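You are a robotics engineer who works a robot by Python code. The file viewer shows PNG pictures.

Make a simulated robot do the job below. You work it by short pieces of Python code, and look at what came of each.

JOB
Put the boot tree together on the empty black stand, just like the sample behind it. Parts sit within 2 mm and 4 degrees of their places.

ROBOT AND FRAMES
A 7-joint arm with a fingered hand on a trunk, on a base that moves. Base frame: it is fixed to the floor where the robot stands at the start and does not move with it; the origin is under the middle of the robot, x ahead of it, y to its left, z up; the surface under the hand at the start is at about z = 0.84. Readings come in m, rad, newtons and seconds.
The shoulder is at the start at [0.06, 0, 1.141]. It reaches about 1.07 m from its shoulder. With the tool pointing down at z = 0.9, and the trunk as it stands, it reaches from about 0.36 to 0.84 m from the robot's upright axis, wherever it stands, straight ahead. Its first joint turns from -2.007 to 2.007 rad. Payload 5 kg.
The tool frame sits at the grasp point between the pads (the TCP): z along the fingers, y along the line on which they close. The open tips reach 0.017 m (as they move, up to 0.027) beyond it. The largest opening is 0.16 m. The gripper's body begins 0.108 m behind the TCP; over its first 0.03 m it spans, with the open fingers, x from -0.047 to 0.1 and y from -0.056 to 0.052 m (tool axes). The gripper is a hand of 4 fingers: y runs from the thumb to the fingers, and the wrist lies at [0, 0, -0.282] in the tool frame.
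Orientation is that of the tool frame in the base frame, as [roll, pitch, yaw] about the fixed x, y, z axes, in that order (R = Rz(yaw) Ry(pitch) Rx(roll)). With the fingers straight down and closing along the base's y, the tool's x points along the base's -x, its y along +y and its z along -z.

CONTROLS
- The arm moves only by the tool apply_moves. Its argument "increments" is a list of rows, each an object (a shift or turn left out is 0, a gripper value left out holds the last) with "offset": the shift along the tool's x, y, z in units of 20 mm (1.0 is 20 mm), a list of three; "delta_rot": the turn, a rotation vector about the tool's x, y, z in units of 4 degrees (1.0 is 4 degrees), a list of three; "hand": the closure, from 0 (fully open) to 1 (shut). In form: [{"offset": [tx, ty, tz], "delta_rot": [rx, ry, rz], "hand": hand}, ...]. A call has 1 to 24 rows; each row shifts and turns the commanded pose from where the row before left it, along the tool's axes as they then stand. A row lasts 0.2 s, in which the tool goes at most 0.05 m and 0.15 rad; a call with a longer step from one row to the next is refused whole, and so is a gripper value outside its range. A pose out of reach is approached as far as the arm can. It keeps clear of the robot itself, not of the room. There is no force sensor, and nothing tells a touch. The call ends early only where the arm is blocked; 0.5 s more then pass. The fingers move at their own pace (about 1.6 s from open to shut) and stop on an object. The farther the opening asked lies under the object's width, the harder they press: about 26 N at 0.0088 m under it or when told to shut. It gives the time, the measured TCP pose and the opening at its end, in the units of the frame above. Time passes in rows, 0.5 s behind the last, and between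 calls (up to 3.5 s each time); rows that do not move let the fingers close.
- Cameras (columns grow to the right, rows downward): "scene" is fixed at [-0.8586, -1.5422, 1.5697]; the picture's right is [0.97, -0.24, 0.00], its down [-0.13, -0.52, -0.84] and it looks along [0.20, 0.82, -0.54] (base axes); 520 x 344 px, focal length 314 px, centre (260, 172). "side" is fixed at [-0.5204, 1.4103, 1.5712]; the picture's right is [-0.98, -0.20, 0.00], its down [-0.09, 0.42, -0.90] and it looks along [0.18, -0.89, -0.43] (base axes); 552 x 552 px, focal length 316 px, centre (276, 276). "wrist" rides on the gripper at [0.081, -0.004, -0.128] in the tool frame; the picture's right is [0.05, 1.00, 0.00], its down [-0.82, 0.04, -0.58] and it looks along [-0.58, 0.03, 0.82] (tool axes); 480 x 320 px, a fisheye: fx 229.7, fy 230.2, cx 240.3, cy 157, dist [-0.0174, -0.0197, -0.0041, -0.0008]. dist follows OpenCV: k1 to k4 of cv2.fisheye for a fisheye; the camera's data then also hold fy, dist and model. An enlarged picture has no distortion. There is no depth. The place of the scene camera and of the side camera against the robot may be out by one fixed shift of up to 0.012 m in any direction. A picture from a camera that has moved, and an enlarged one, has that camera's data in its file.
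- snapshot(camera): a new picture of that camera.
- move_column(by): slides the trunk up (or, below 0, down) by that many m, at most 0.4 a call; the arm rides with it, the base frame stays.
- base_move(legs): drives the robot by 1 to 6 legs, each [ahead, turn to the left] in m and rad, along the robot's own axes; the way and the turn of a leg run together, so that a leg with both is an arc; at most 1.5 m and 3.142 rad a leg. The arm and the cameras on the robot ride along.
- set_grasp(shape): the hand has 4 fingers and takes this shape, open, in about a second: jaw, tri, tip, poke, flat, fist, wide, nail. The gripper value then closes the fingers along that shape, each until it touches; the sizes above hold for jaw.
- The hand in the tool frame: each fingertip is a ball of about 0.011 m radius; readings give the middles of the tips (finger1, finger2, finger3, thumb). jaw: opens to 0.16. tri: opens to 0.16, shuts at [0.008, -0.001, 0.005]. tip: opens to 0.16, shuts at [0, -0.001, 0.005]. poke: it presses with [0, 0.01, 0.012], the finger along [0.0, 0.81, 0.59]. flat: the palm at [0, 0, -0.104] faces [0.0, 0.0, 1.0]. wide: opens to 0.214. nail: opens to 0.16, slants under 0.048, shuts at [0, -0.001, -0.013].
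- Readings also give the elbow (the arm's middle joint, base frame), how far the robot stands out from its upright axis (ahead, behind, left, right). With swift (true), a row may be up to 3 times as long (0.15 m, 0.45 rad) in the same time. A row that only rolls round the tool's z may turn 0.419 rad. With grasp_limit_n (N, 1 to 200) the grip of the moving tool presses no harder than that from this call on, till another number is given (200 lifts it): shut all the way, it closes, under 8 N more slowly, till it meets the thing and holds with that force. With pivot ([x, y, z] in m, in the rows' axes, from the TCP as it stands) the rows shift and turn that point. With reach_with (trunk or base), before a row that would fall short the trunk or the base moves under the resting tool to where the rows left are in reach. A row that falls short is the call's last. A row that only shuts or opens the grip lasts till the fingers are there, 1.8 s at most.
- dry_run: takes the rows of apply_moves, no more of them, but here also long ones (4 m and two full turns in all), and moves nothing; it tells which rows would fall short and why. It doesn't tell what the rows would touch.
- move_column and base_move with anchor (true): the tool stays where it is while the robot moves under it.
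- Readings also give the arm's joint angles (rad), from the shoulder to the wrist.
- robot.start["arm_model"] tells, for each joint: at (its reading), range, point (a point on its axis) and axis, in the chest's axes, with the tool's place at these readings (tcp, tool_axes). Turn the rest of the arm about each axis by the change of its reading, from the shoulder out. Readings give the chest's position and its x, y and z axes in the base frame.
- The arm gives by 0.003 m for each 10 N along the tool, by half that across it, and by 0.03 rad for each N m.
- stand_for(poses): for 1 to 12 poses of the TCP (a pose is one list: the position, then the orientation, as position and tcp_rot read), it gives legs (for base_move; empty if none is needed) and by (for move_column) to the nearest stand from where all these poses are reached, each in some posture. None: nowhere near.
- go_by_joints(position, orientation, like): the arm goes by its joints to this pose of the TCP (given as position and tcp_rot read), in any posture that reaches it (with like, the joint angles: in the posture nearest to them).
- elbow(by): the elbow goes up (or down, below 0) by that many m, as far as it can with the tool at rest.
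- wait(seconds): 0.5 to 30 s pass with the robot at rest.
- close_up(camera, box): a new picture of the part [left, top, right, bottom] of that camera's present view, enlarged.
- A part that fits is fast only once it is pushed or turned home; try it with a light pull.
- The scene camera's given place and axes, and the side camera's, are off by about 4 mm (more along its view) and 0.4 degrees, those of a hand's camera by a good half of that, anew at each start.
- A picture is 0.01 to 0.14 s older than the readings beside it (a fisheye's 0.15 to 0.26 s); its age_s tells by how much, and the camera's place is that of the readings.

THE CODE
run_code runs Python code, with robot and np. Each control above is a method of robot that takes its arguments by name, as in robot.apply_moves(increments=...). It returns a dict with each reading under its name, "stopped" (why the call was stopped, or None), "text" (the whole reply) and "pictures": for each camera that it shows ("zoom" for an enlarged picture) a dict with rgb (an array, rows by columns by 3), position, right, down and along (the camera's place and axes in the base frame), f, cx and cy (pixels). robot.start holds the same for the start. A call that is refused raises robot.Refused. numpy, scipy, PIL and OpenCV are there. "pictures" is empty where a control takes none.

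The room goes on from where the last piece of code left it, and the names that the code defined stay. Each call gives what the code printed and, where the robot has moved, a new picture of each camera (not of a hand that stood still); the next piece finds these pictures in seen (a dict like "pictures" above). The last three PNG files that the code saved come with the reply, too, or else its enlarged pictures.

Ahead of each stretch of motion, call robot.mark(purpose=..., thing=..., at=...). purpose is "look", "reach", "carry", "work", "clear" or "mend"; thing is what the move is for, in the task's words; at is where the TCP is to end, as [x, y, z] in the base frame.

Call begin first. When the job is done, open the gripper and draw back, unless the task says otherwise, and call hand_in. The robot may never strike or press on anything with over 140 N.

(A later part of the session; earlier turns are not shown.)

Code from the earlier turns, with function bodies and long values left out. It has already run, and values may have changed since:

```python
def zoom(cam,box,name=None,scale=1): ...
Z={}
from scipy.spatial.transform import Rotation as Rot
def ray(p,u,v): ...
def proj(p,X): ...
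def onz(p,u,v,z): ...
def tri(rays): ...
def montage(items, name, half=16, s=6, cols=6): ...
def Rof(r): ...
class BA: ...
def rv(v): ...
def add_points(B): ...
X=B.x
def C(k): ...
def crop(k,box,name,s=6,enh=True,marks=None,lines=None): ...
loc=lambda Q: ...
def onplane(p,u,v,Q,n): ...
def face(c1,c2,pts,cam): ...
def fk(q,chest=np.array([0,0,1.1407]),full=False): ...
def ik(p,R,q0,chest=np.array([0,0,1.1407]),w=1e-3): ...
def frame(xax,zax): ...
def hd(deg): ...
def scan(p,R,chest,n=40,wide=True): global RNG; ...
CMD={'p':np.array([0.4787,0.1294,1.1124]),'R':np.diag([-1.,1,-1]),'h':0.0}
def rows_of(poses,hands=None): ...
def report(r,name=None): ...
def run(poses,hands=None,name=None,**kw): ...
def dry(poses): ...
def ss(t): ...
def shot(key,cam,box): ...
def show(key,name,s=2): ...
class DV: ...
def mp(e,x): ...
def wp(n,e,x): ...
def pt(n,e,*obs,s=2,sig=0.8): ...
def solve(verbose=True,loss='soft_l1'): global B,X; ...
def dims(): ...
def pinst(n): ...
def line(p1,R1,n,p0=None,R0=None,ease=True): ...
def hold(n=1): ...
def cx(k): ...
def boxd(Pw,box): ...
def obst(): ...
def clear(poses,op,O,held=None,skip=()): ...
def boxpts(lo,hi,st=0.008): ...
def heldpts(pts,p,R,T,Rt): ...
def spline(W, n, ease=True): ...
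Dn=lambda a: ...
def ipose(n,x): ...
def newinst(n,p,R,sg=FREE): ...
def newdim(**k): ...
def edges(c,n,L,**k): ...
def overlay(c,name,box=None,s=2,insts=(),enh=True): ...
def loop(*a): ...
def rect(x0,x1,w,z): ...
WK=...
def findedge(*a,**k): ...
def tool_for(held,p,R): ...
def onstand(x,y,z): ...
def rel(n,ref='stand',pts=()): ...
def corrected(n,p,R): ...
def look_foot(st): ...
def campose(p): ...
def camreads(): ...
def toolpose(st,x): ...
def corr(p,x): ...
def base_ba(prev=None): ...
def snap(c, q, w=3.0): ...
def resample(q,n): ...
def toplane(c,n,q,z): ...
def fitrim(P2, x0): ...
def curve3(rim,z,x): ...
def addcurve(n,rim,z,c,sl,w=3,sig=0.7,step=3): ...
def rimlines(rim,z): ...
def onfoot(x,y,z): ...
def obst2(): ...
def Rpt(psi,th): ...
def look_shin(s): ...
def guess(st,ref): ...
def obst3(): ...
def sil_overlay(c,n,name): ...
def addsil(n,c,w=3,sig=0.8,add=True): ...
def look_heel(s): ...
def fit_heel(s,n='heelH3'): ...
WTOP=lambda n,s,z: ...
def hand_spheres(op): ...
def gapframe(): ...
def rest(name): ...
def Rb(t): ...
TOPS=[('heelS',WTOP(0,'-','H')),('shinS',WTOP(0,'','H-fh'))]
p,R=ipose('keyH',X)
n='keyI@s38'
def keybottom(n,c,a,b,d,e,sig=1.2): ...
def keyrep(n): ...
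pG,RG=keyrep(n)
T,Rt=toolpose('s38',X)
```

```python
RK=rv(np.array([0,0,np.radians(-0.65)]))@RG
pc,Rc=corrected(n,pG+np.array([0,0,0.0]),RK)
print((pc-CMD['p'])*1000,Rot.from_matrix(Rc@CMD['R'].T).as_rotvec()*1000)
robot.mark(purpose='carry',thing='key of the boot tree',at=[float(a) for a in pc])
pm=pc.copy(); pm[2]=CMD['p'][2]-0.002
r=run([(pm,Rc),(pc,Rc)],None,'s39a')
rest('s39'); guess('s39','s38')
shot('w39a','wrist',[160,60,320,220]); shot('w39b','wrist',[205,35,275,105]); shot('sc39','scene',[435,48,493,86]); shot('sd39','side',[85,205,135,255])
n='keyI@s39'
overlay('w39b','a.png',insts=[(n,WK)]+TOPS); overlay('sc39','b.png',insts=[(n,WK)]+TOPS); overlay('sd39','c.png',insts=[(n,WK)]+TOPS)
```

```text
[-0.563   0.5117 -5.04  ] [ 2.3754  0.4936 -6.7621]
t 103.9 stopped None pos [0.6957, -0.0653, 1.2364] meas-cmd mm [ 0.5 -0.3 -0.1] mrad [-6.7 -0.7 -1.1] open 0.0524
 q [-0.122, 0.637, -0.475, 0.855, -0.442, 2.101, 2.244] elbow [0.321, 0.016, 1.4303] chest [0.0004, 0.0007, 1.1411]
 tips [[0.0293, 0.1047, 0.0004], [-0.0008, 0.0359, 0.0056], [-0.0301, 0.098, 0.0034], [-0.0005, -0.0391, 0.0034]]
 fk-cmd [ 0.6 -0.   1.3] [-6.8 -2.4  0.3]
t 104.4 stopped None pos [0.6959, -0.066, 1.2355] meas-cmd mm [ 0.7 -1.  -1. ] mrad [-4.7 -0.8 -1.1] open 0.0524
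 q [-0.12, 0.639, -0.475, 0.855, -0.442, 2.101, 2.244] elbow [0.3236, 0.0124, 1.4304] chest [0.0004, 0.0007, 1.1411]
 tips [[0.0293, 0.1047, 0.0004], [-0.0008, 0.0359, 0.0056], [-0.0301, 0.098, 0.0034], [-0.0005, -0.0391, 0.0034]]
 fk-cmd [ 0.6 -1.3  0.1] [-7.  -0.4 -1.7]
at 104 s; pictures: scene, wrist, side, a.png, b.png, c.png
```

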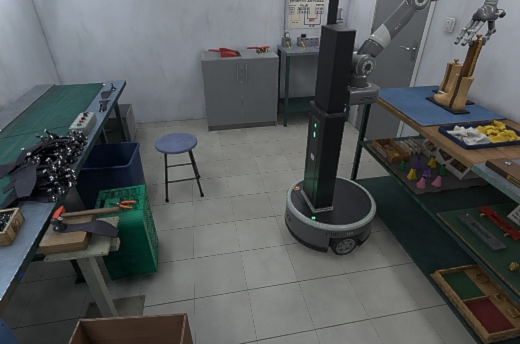

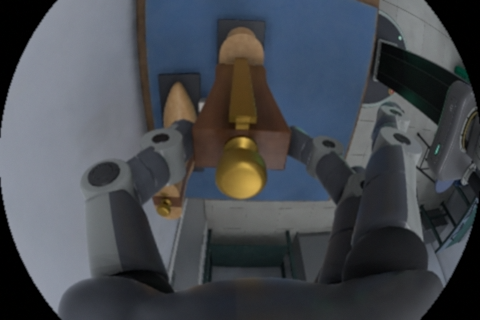

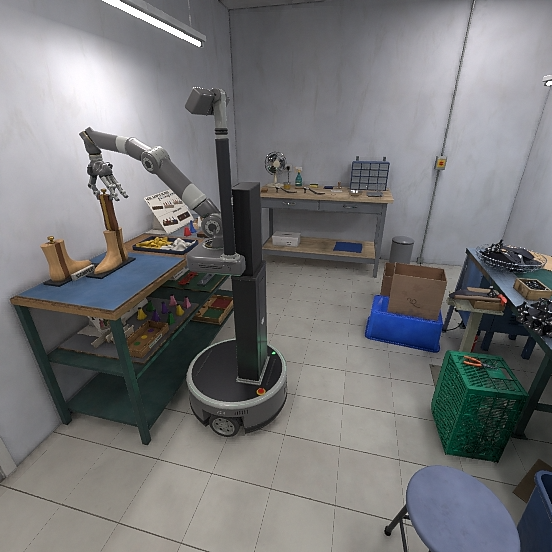

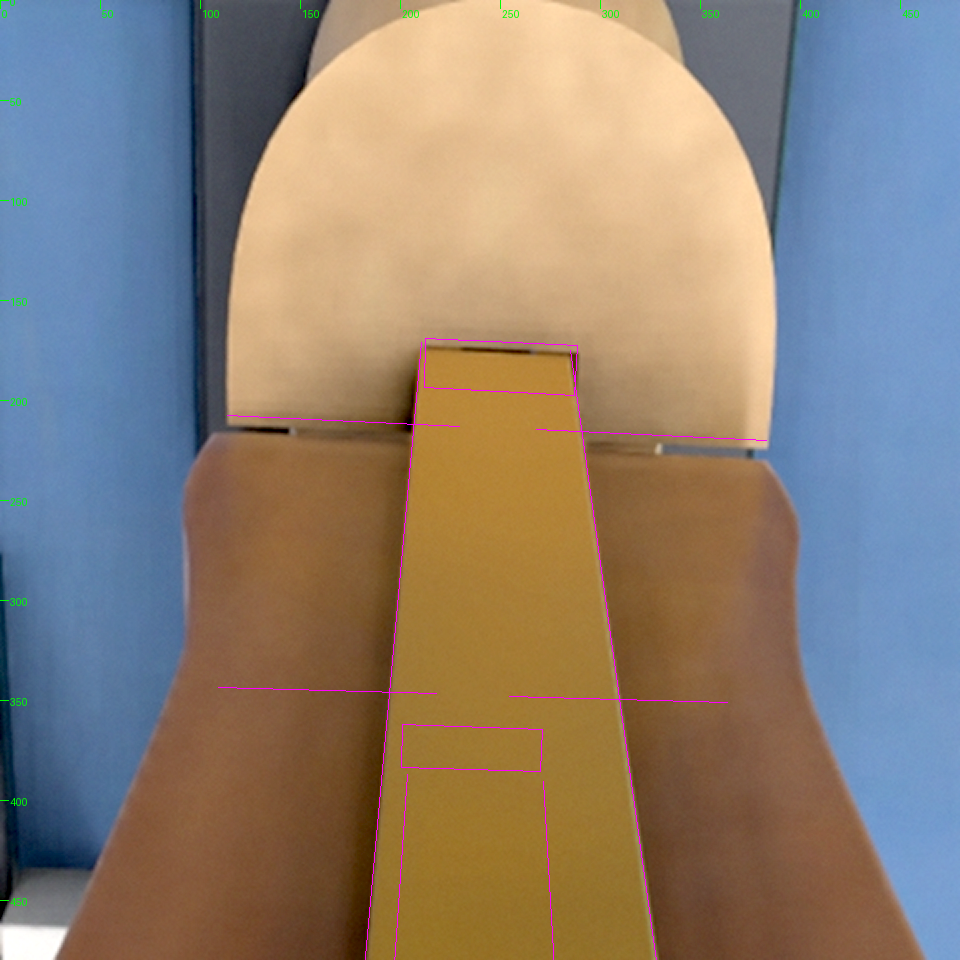

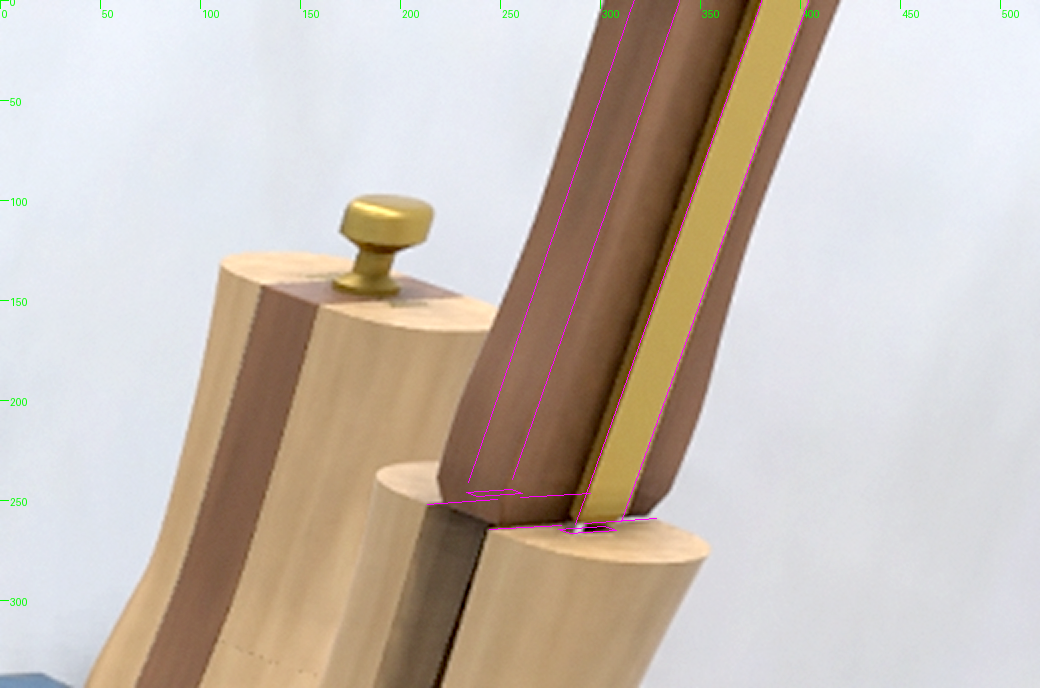

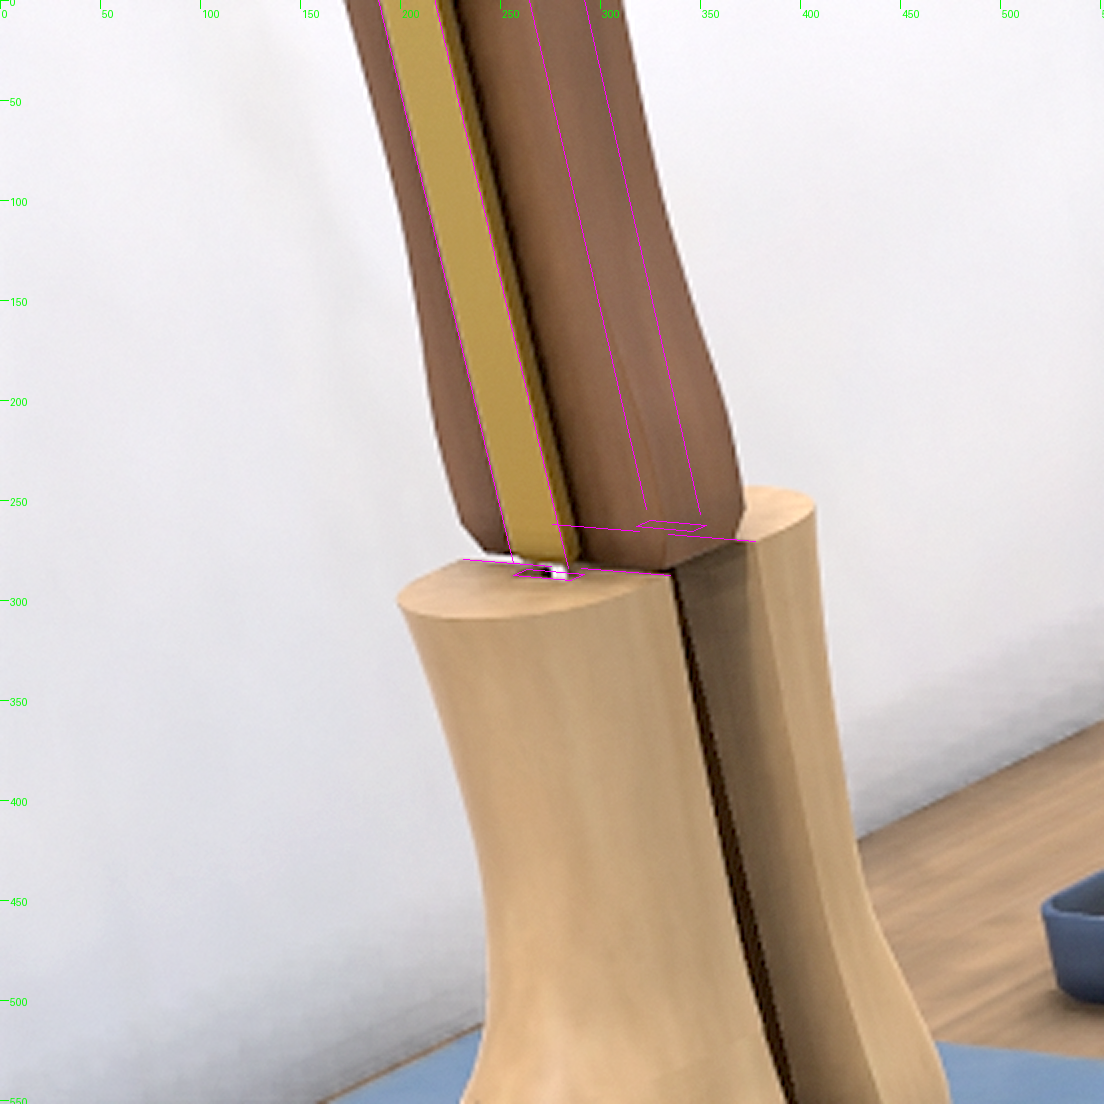

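```python
for e,u,v in [('0,-sw,H',227,424),('0,sw,H',768,448),('-hd,-hw,H',425,346),('-hd,hw,H',578,352)]: pt('heelS',e,('w39b',u,v),sig=1.0)
pt(n,'-kt,-kbw,kbz',('w39b',213,433),sig=1.2); pt(n,'-kt,kbw,kbz',('w39b',767,462),sig=1.2)
edges('sc39',n,[('-kt-rd1,rw,10','-kt-rd1,rw,110'),('-kt-rd1,-rw,10','-kt-rd1,-rw,110')],w=2.5,sig=0.8)
edges('sd39',n,[('kt+rd1,rw,10','kt+rd1,rw,110'),('kt+rd1,-rw,10','kt+rd1,-rw,110')],w=2.5,sig=0.8)
solve(verbose=False)
pG,RG=keyrep(n)
T,Rt=toolpose('s39',X); print('tool true-cmd',(T-CMD['p'])*1000, Rot.from_matrix(Rt@CMD['R'].T).as_rotvec()*1000)
shot('w39c','wrist',[218,48,263,78])
overlay('w39c','a.png',insts=[(n,WK)]+TOPS)
crop('sc39',(210,220,350,290),'b.png',s=7,lines=[((255,0,255),[wp(m,a,X),wp(m,b,X)]) for m,ws in [(n,WK)]+TOPS for a,b in ws])
crop('sd39',(200,235,400,315),'c.png',s=6,lines=[((255,0,255),[wp(m,a,X),wp(m,b,X)]) for m,ws in [(n,WK)]+TOPS for a,b in ws])
```

```text
sc39 keyI@s39 [(0.5, -0.5, 0.05), (1.0, -0.5, 0.12)]
sd39 keyI@s39 [(0.8, 0.0, 0.04), (0.5, 0.1, 0.03)]
key bottom [-0.74 -0.14 -0.3 ] top [ -0.23  -0.11 189.61] deg [-0.01  0.15 -0.76]
 heel rail [-22.04   0.15   4.75] slot [-21.08   0.83   0.12] | shin rail [20.59 -0.42  4.64] slot [21.08 -0.83 -0.12]
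tool true-cmd [ 0.7736 -0.8848 -1.2493] [-5.5763  0.7305 -0.6709]
at 104 s; pictures: a.png, b.png, c.png
```

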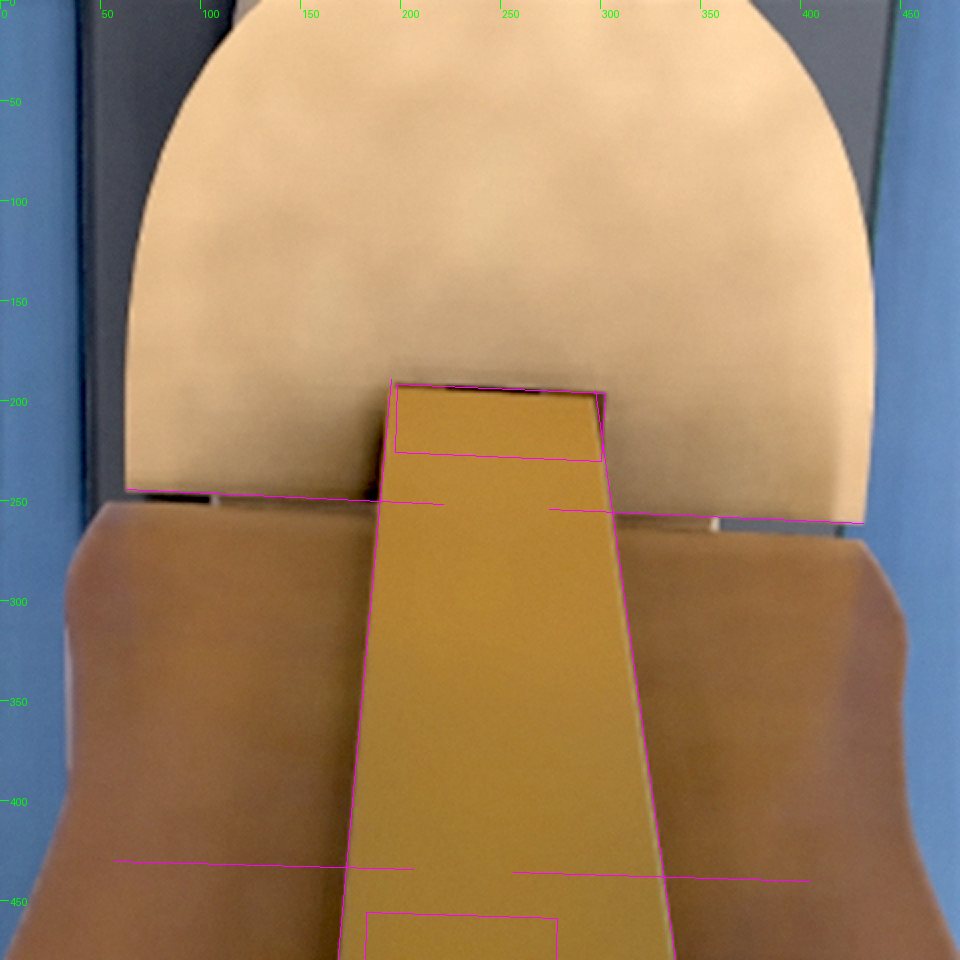

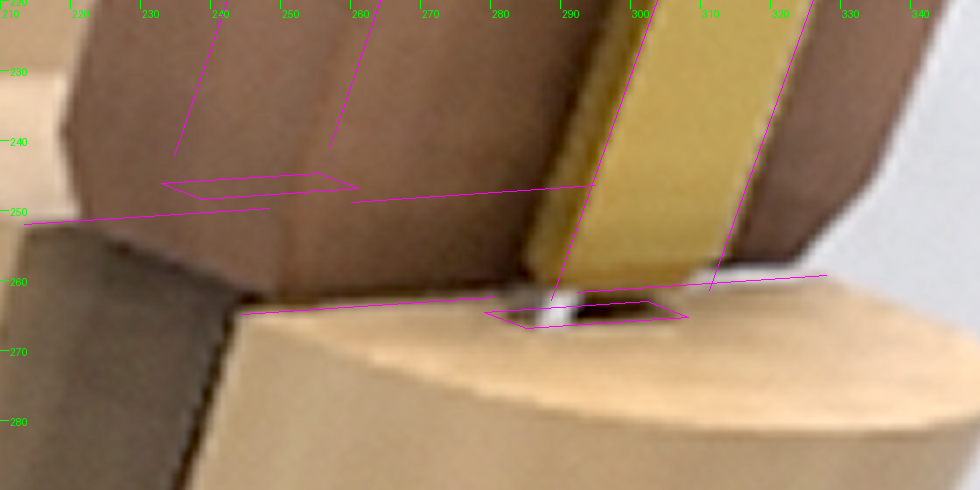

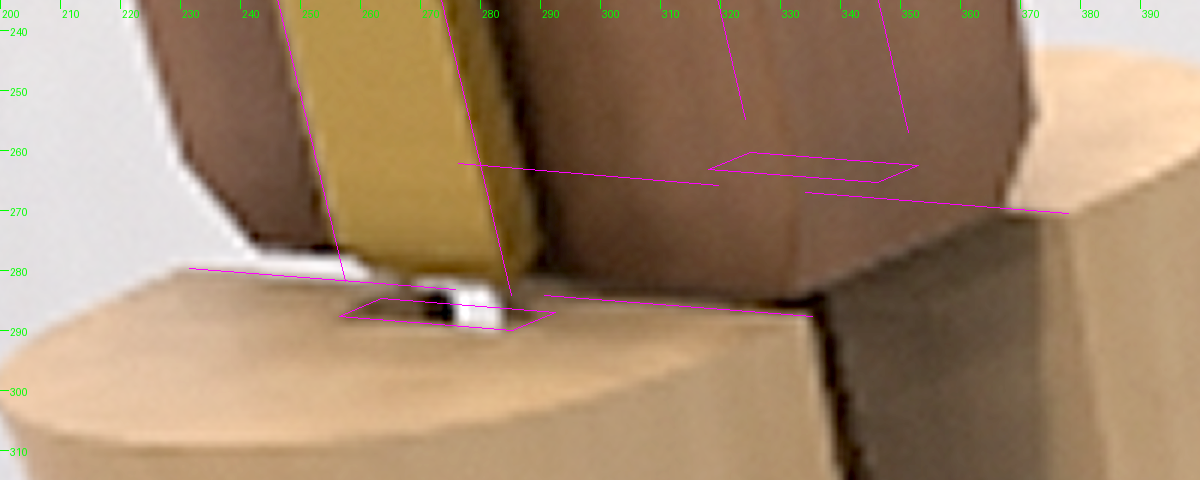

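```python
Rc=CMD['R']; pa=CMD['p']+RG@np.array([0.00065,0.00015,0])
P=[(pa+np.array([0,0,-d]),Rc) for d in (0.001,0.003,0.005,0.007,0.009)]
robot.mark(purpose='carry',thing='key of the boot tree',at=[float(a) for a in P[-1][0]])
r=run(P,None,'s40a')
rest('s40'); guess('s40','s39')
shot('w40a','wrist',[160,60,320,220]); shot('w40b','wrist',[205,35,275,105]); shot('sc40','scene',[435,48,493,86]); shot('sd40','side',[85,205,135,255])
n='keyI@s40'
overlay('w40b','a.png',insts=[(n,WK)]+TOPS); overlay('sc40','b.png',insts=[(n,WK)]+TOPS); overlay('sd40','c.png',insts=[(n,WK)]+TOPS)
```

```text
t 105.8 stopped None pos [0.6954, -0.0648, 1.2262] meas-cmd mm [ 0.4 -0.5 -1.3] mrad [-4.7 -0.8 -1.1] open 0.0524
 q [-0.133, 0.63, -0.475, 0.895, -0.419, 2.056, 2.269] elbow [0.3143, 0.0141, 1.4325] chest [0.0004, 0.0007, 1.1411]
 tips [[0.0293, 0.1047, 0.0004], [-0.0008, 0.0359, 0.0056], [-0.0301, 0.098, 0.0034], [-0.0005, -0.0391, 0.0034]]
 fk-cmd [ 0.5  1.5 -0.2] [-5.  -0.5  0.7]
t 106.3 stopped None pos [0.6955, -0.065, 1.2263] meas-cmd mm [ 0.5 -0.7 -1.2] mrad [-4.7 -0.8 -1.1] open 0.0524
 q [-0.131, 0.63, -0.475, 0.895, -0.419, 2.056, 2.269] elbow [0.3143, 0.0141, 1.4325] chest [0.0004, 0.0007, 1.1411]
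 tips [[0.0293, 0.1047, 0.0004], [-0.0008, 0.0359, 0.0056], [-0.0301, 0.098, 0.0034], [-0.0005, -0.0391, 0.0034]]
 fk-cmd [ 0.3  0.3 -0.2] [-5.  -0.5 -1.3]
at 106 s; pictures: scene, wrist, side, a.png, b.png, c.png
```

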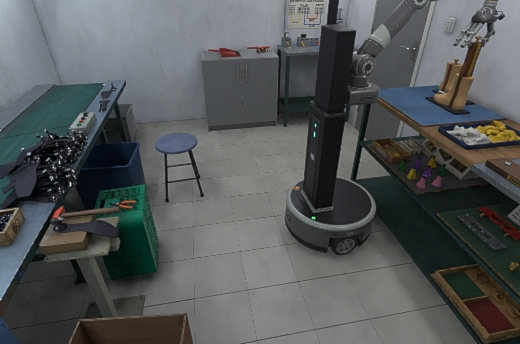

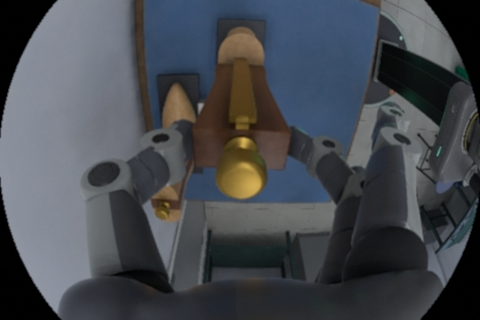

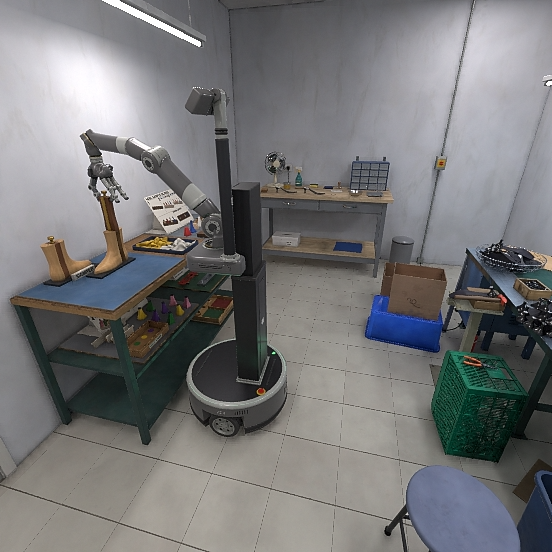

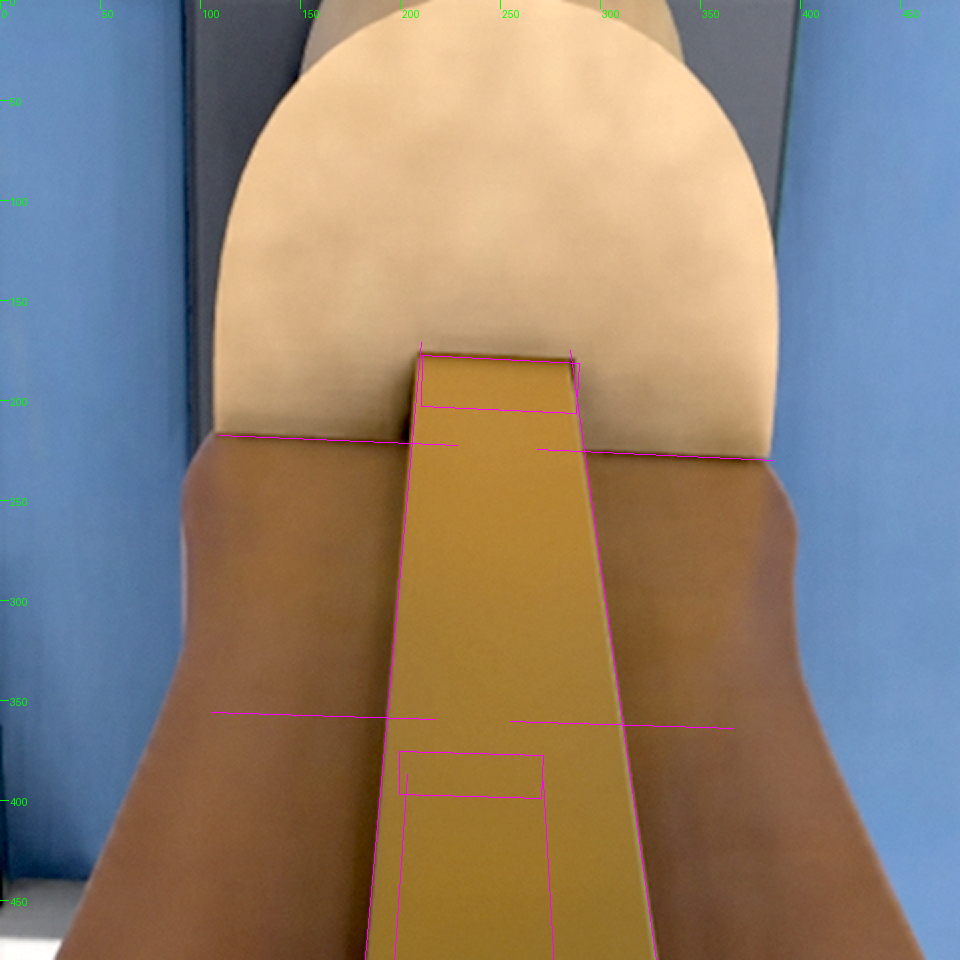

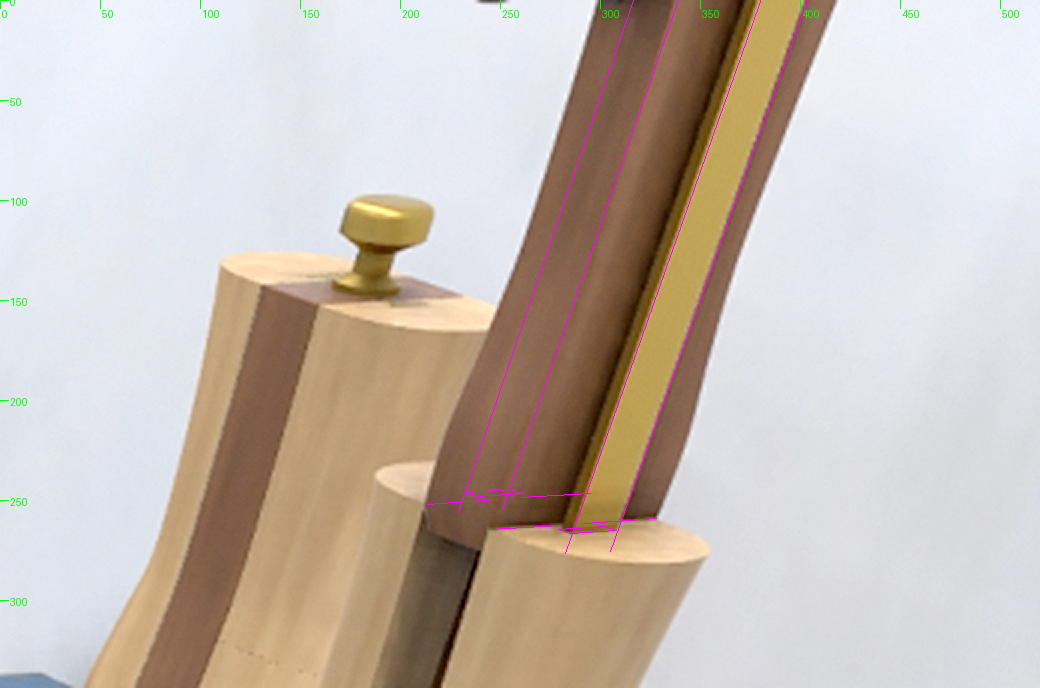

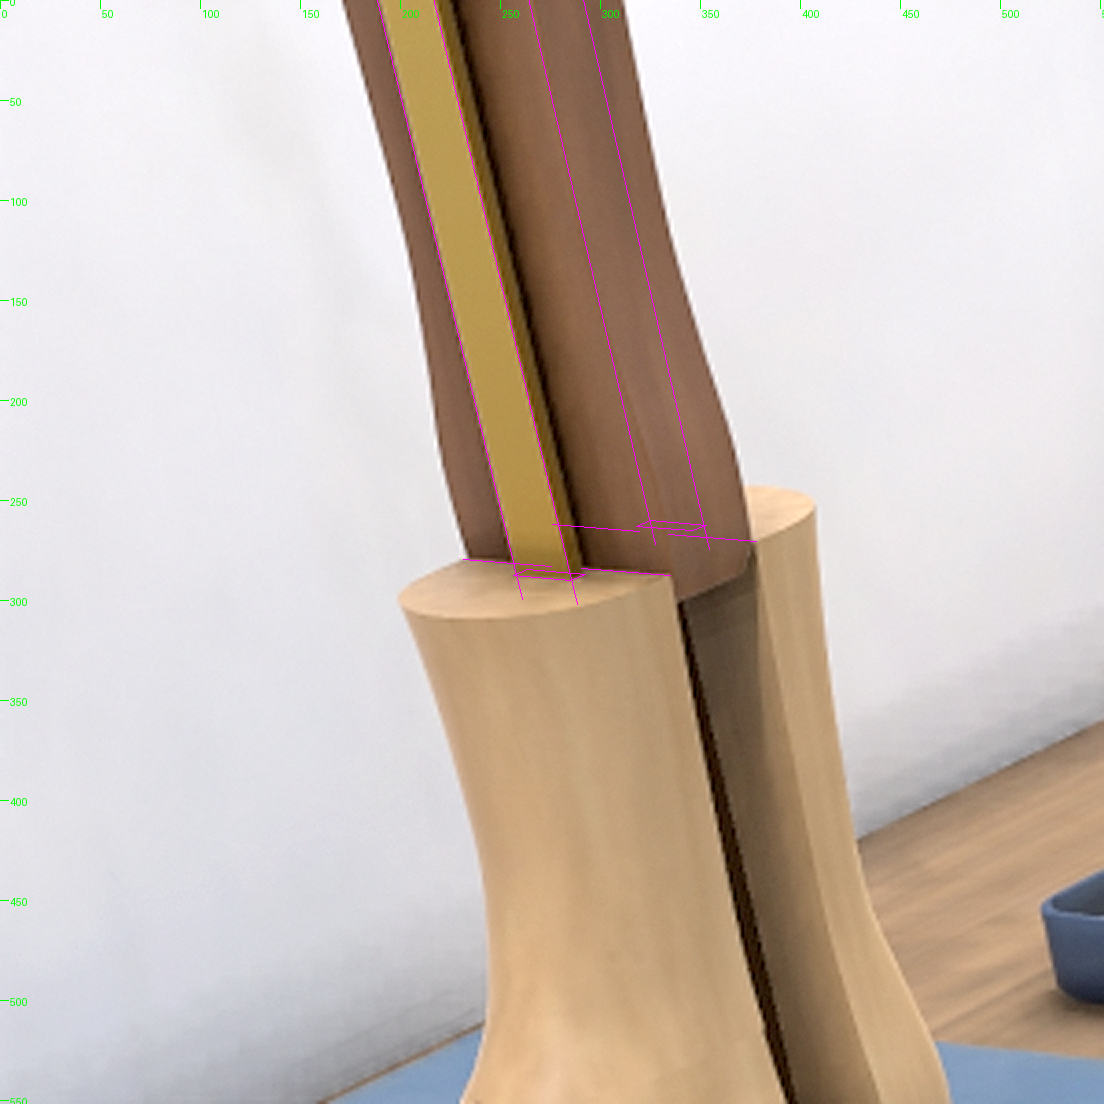

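```python
Rc=CMD['R']; z0=CMD['p'][2]+0.0093   # TCP height at depth 0
pa=CMD['p'].copy()
def atd(d): return np.array([pa[0],pa[1],z0-d/1000])
robot.mark(purpose='carry',thing='key of the boot tree',at=[float(a) for a in atd(110)])
r=run([(atd(d),Rc) for d in (14,22,33,45,57)],None,'s41a')
ok=(not r['stopped']) and abs(r['position'][2]-CMD['p'][2])<0.003 and abs(r['fingertips'][1][2]-0.0056)<0.002
shot('w41a','wrist',[160,60,320,220])
d=np.abs(Z['w41a']['rgb'][220:420,100:400].astype(float)-Z['w40a']['rgb'][220:420,100:400]).mean(); print('key top picture change',d,ok)
if ok and d<15:
    r=run([(atd(d),Rc) for d in (69,82,94,104,110)],None,'s41b')
rest('s41'); guess('s41','s40')
shot('w41a','wrist',[160,60,320,220]); shot('w41b','wrist',[190,25,290,125]); shot('sc41','scene',[420,55,507,115]); shot('sd41','side',[80,200,160,280])
n='keyI@s41'
overlay('w41a','a.png',insts=[(n,WK)]+TOPS); overlay('sc41','b.png',insts=[(n,WK)]+TOPS); overlay('sd41','c.png',insts=[(n,WK)]+TOPS)
```

```text
t 107.7 stopped None pos [0.6948, -0.0642, 1.1787] meas-cmd mm [-0.2  0.1 -1.1] mrad [-4.8 -1.8 -1.1] open 0.0524
 q [-0.161, 0.611, -0.475, 1.051, -0.326, 1.864, 2.356] elbow [0.3087, 0.0225, 1.4382] chest [0.0003, 0.0008, 1.1411]
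 tips [[0.0293, 0.1047, 0.0004], [-0.0008, 0.0359, 0.0056], [-0.0301, 0.098, 0.0034], [-0.0005, -0.0391, 0.0034]]
 fk-cmd [-0.2  1.3  0.4] [-3.2 -1.4 -0.5]
key top picture change 8.422661111111111 True
t 109.1 stopped None pos [0.6951, -0.0647, 1.1253] meas-cmd mm [ 0.1 -0.4 -1.5] mrad [-4.7 -0.8 -1.1] open 0.0524
 q [-0.178, 0.62, -0.473, 1.18, -0.241, 1.686, 2.423] elbow [0.3128, 0.0279, 1.4371] chest [0.0004, 0.0007, 1.1411]
 tips [[0.0293, 0.1047, 0.0004], [-0.0008, 0.0359, 0.0056], [-0.0301, 0.0951, 0.0044], [-0.0005, -0.0391, 0.0034]]
 fk-cmd [-0.3 -0.4 -1.4] [-5.   0.9 -2.1]
t 109.6 stopped None pos [0.6949, -0.0645, 1.1251] meas-cmd mm [-0.1 -0.2 -1.7] mrad [-4.8 -1.8 -1.1] open 0.0524
 q [-0.18, 0.618, -0.475, 1.182, -0.239, 1.682, 2.424] elbow [0.3128, 0.0279, 1.4371] chest [0.0004, 0.0007, 1.1411]
 tips [[0.0293, 0.1047, 0.0004], [-0.0008, 0.0359, 0.0056], [-0.0301, 0.0951, 0.0044], [-0.0005, -0.0391, 0.0034]]
 fk-cmd [ 0.  -0.4 -0.8] [-5.9 -2.3 -1.6]
at 110 s; pictures: scene, wrist, side, a.png, b.png, c.png
```

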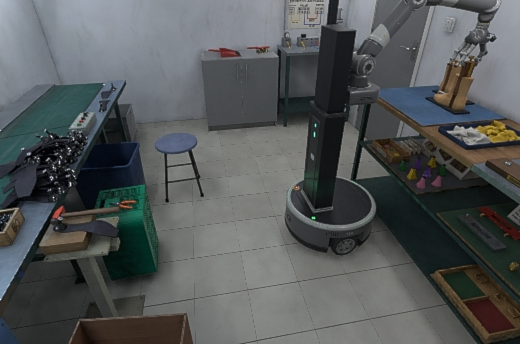

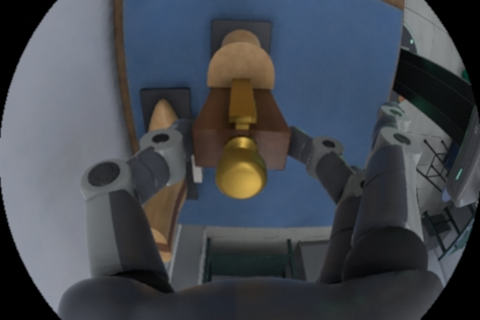

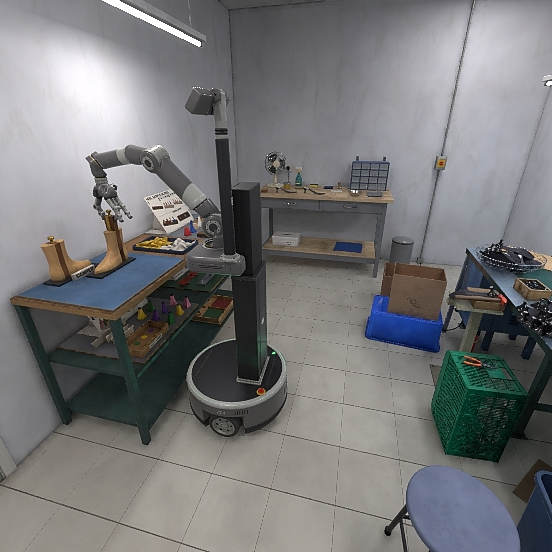

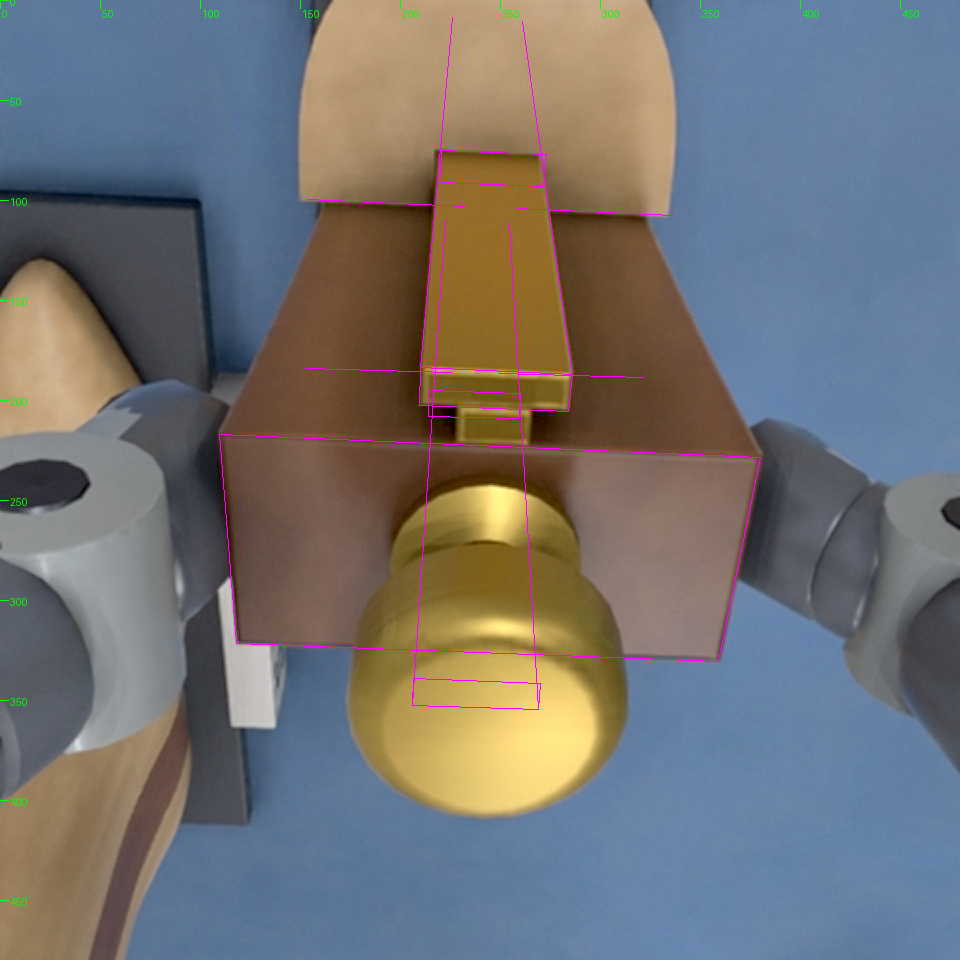

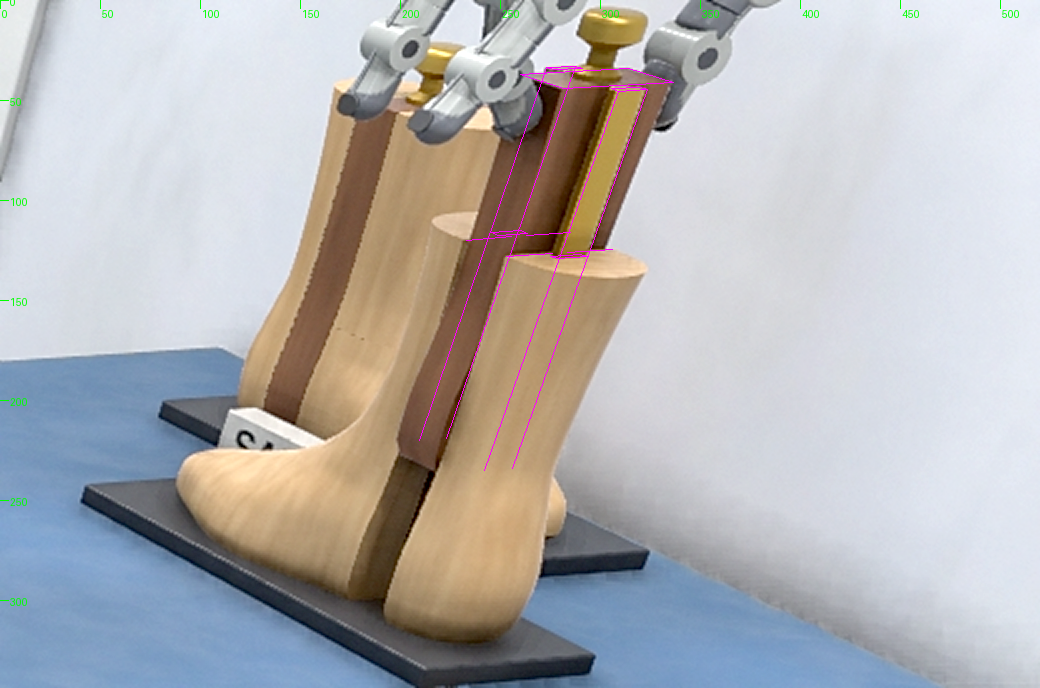

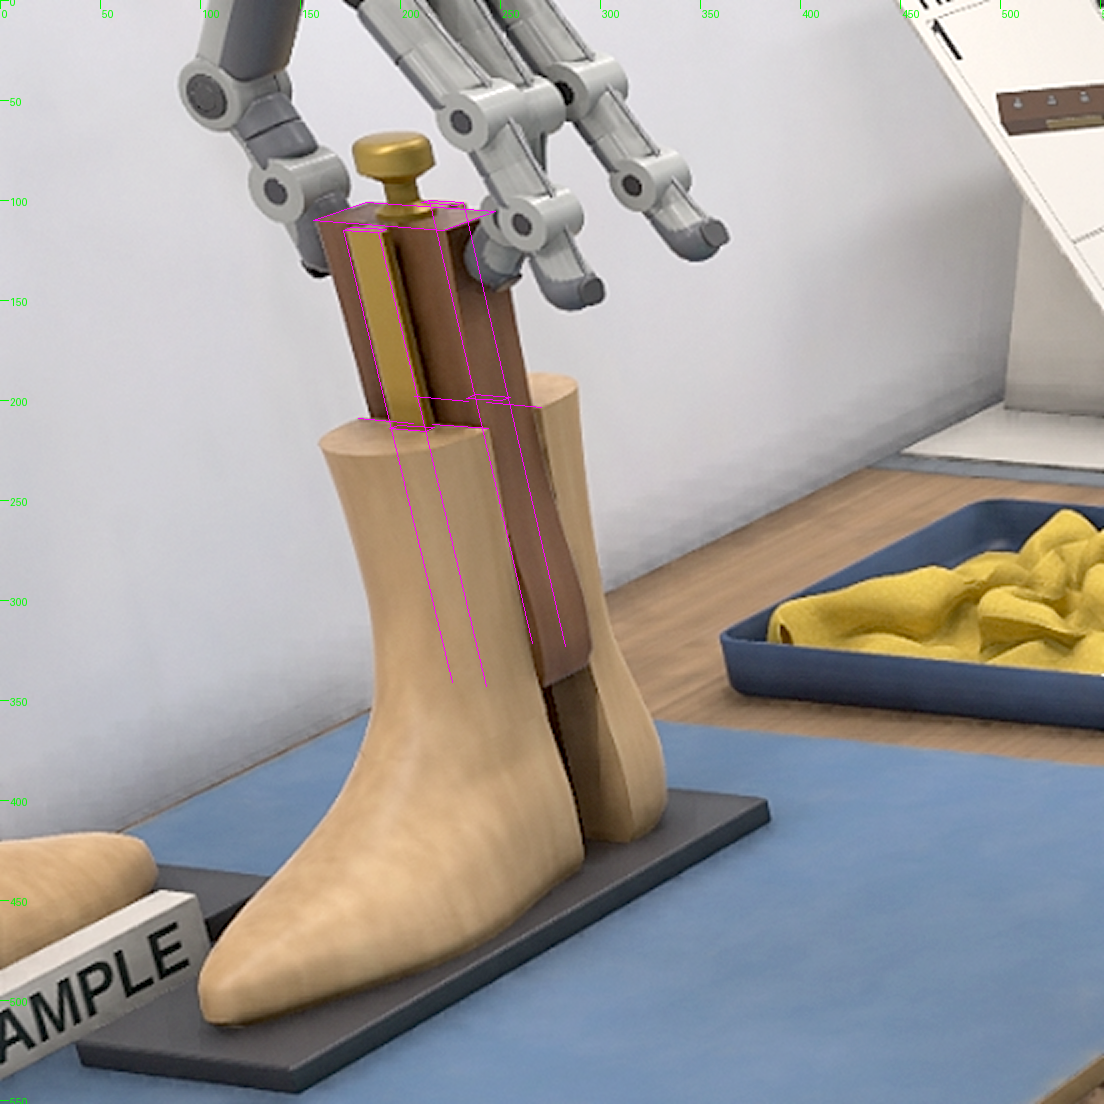

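```python
robot.mark(purpose='carry',thing='key of the boot tree',at=[float(a) for a in atd(189)])
r=run([(atd(d),Rc) for d in (114,118,122,127,133)],None,'s42a')
ok=(not r['stopped']) and (r['position'][2]-CMD['p'][2])<0.001 and abs(r['fingertips'][1][2]-0.0056)<0.002
shot('w42a','wrist',[160,60,320,220])
d=np.abs(Z['w42a']['rgb'][220:420,130:370].astype(float)-Z['w41a']['rgb'][220:420,130:370]).mean(); print('key top picture change',d,ok)
if ok and d<10:
    r=run([(atd(d),Rc) for d in (142,154,166,176,183,187,189)],None,'s42b')
rest('s42'); guess('s42','s41')
shot('w42a','wrist',[160,60,320,220]); shot('sc42','scene',[420,55,507,115]); shot('sd42','side',[80,205,160,285])
n='keyI@s42'
overlay('w42a','a.png',insts=[(n,WK)]+TOPS); show('sc42','b.png'); show('sd42','c.png')
```

```text
t 110.9 stopped None pos [0.6945, -0.0638, 1.1031] meas-cmd mm [-0.5  0.5 -0.7] mrad [-4.8 -1.8 -1.1] open 0.0524
 q [-0.187, 0.625, -0.473, 1.227, -0.206, 1.614, 2.447] elbow [0.3123, 0.0294, 1.4354] chest [0.0004, 0.0007, 1.1411]
 tips [[0.0293, 0.1047, 0.0004], [-0.0008, 0.0359, 0.0056], [-0.0301, 0.0951, 0.0044], [-0.0005, -0.0391, 0.0034]]
 fk-cmd [0.1 0.8 0.7] [-6.2 -4.  -0.2]
key top picture change 5.488090277777777 True
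t 113.2 stopped None pos [0.6942, -0.0644, 1.0469] meas-cmd mm [-0.8 -0.1 -0.9] mrad [-4.8 -1.8 -1.1] open 0.0524
 q [-0.173, 0.656, -0.435, 1.316, -0.145, 1.459, 2.503] elbow [0.3235, 0.0314, 1.4257] chest [0.0006, 0.0007, 1.1414]
 tips [[0.0293, 0.1047, 0.0004], [-0.0008, 0.0359, 0.0056], [-0.0301, 0.0951, 0.0044], [-0.0005, -0.0391, 0.0034]]
 fk-cmd [-0.1  0.3  0.7] [-5.1 -1.5 -2.2]
t 113.8 stopped None pos [0.6941, -0.0643, 1.0469] meas-cmd mm [-0.9  0.  -0.9] mrad [-4.8 -1.8 -1.1] open 0.0524
 q [-0.173, 0.654, -0.435, 1.316, -0.145, 1.457, 2.503] elbow [0.3235, 0.0314, 1.4257] chest [0.0005, 0.0007, 1.1414]
 tips [[0.0293, 0.1047, 0.0004], [-0.0008, 0.0359, 0.0056], [-0.0301, 0.0951, 0.0044], [-0.0005, -0.0391, 0.0034]]
 fk-cmd [0.4 0.1 1.9] [-5.9 -4.9 -1.2]
at 114 s; pictures: scene, wrist, side, a.png, b.png, c.png
```

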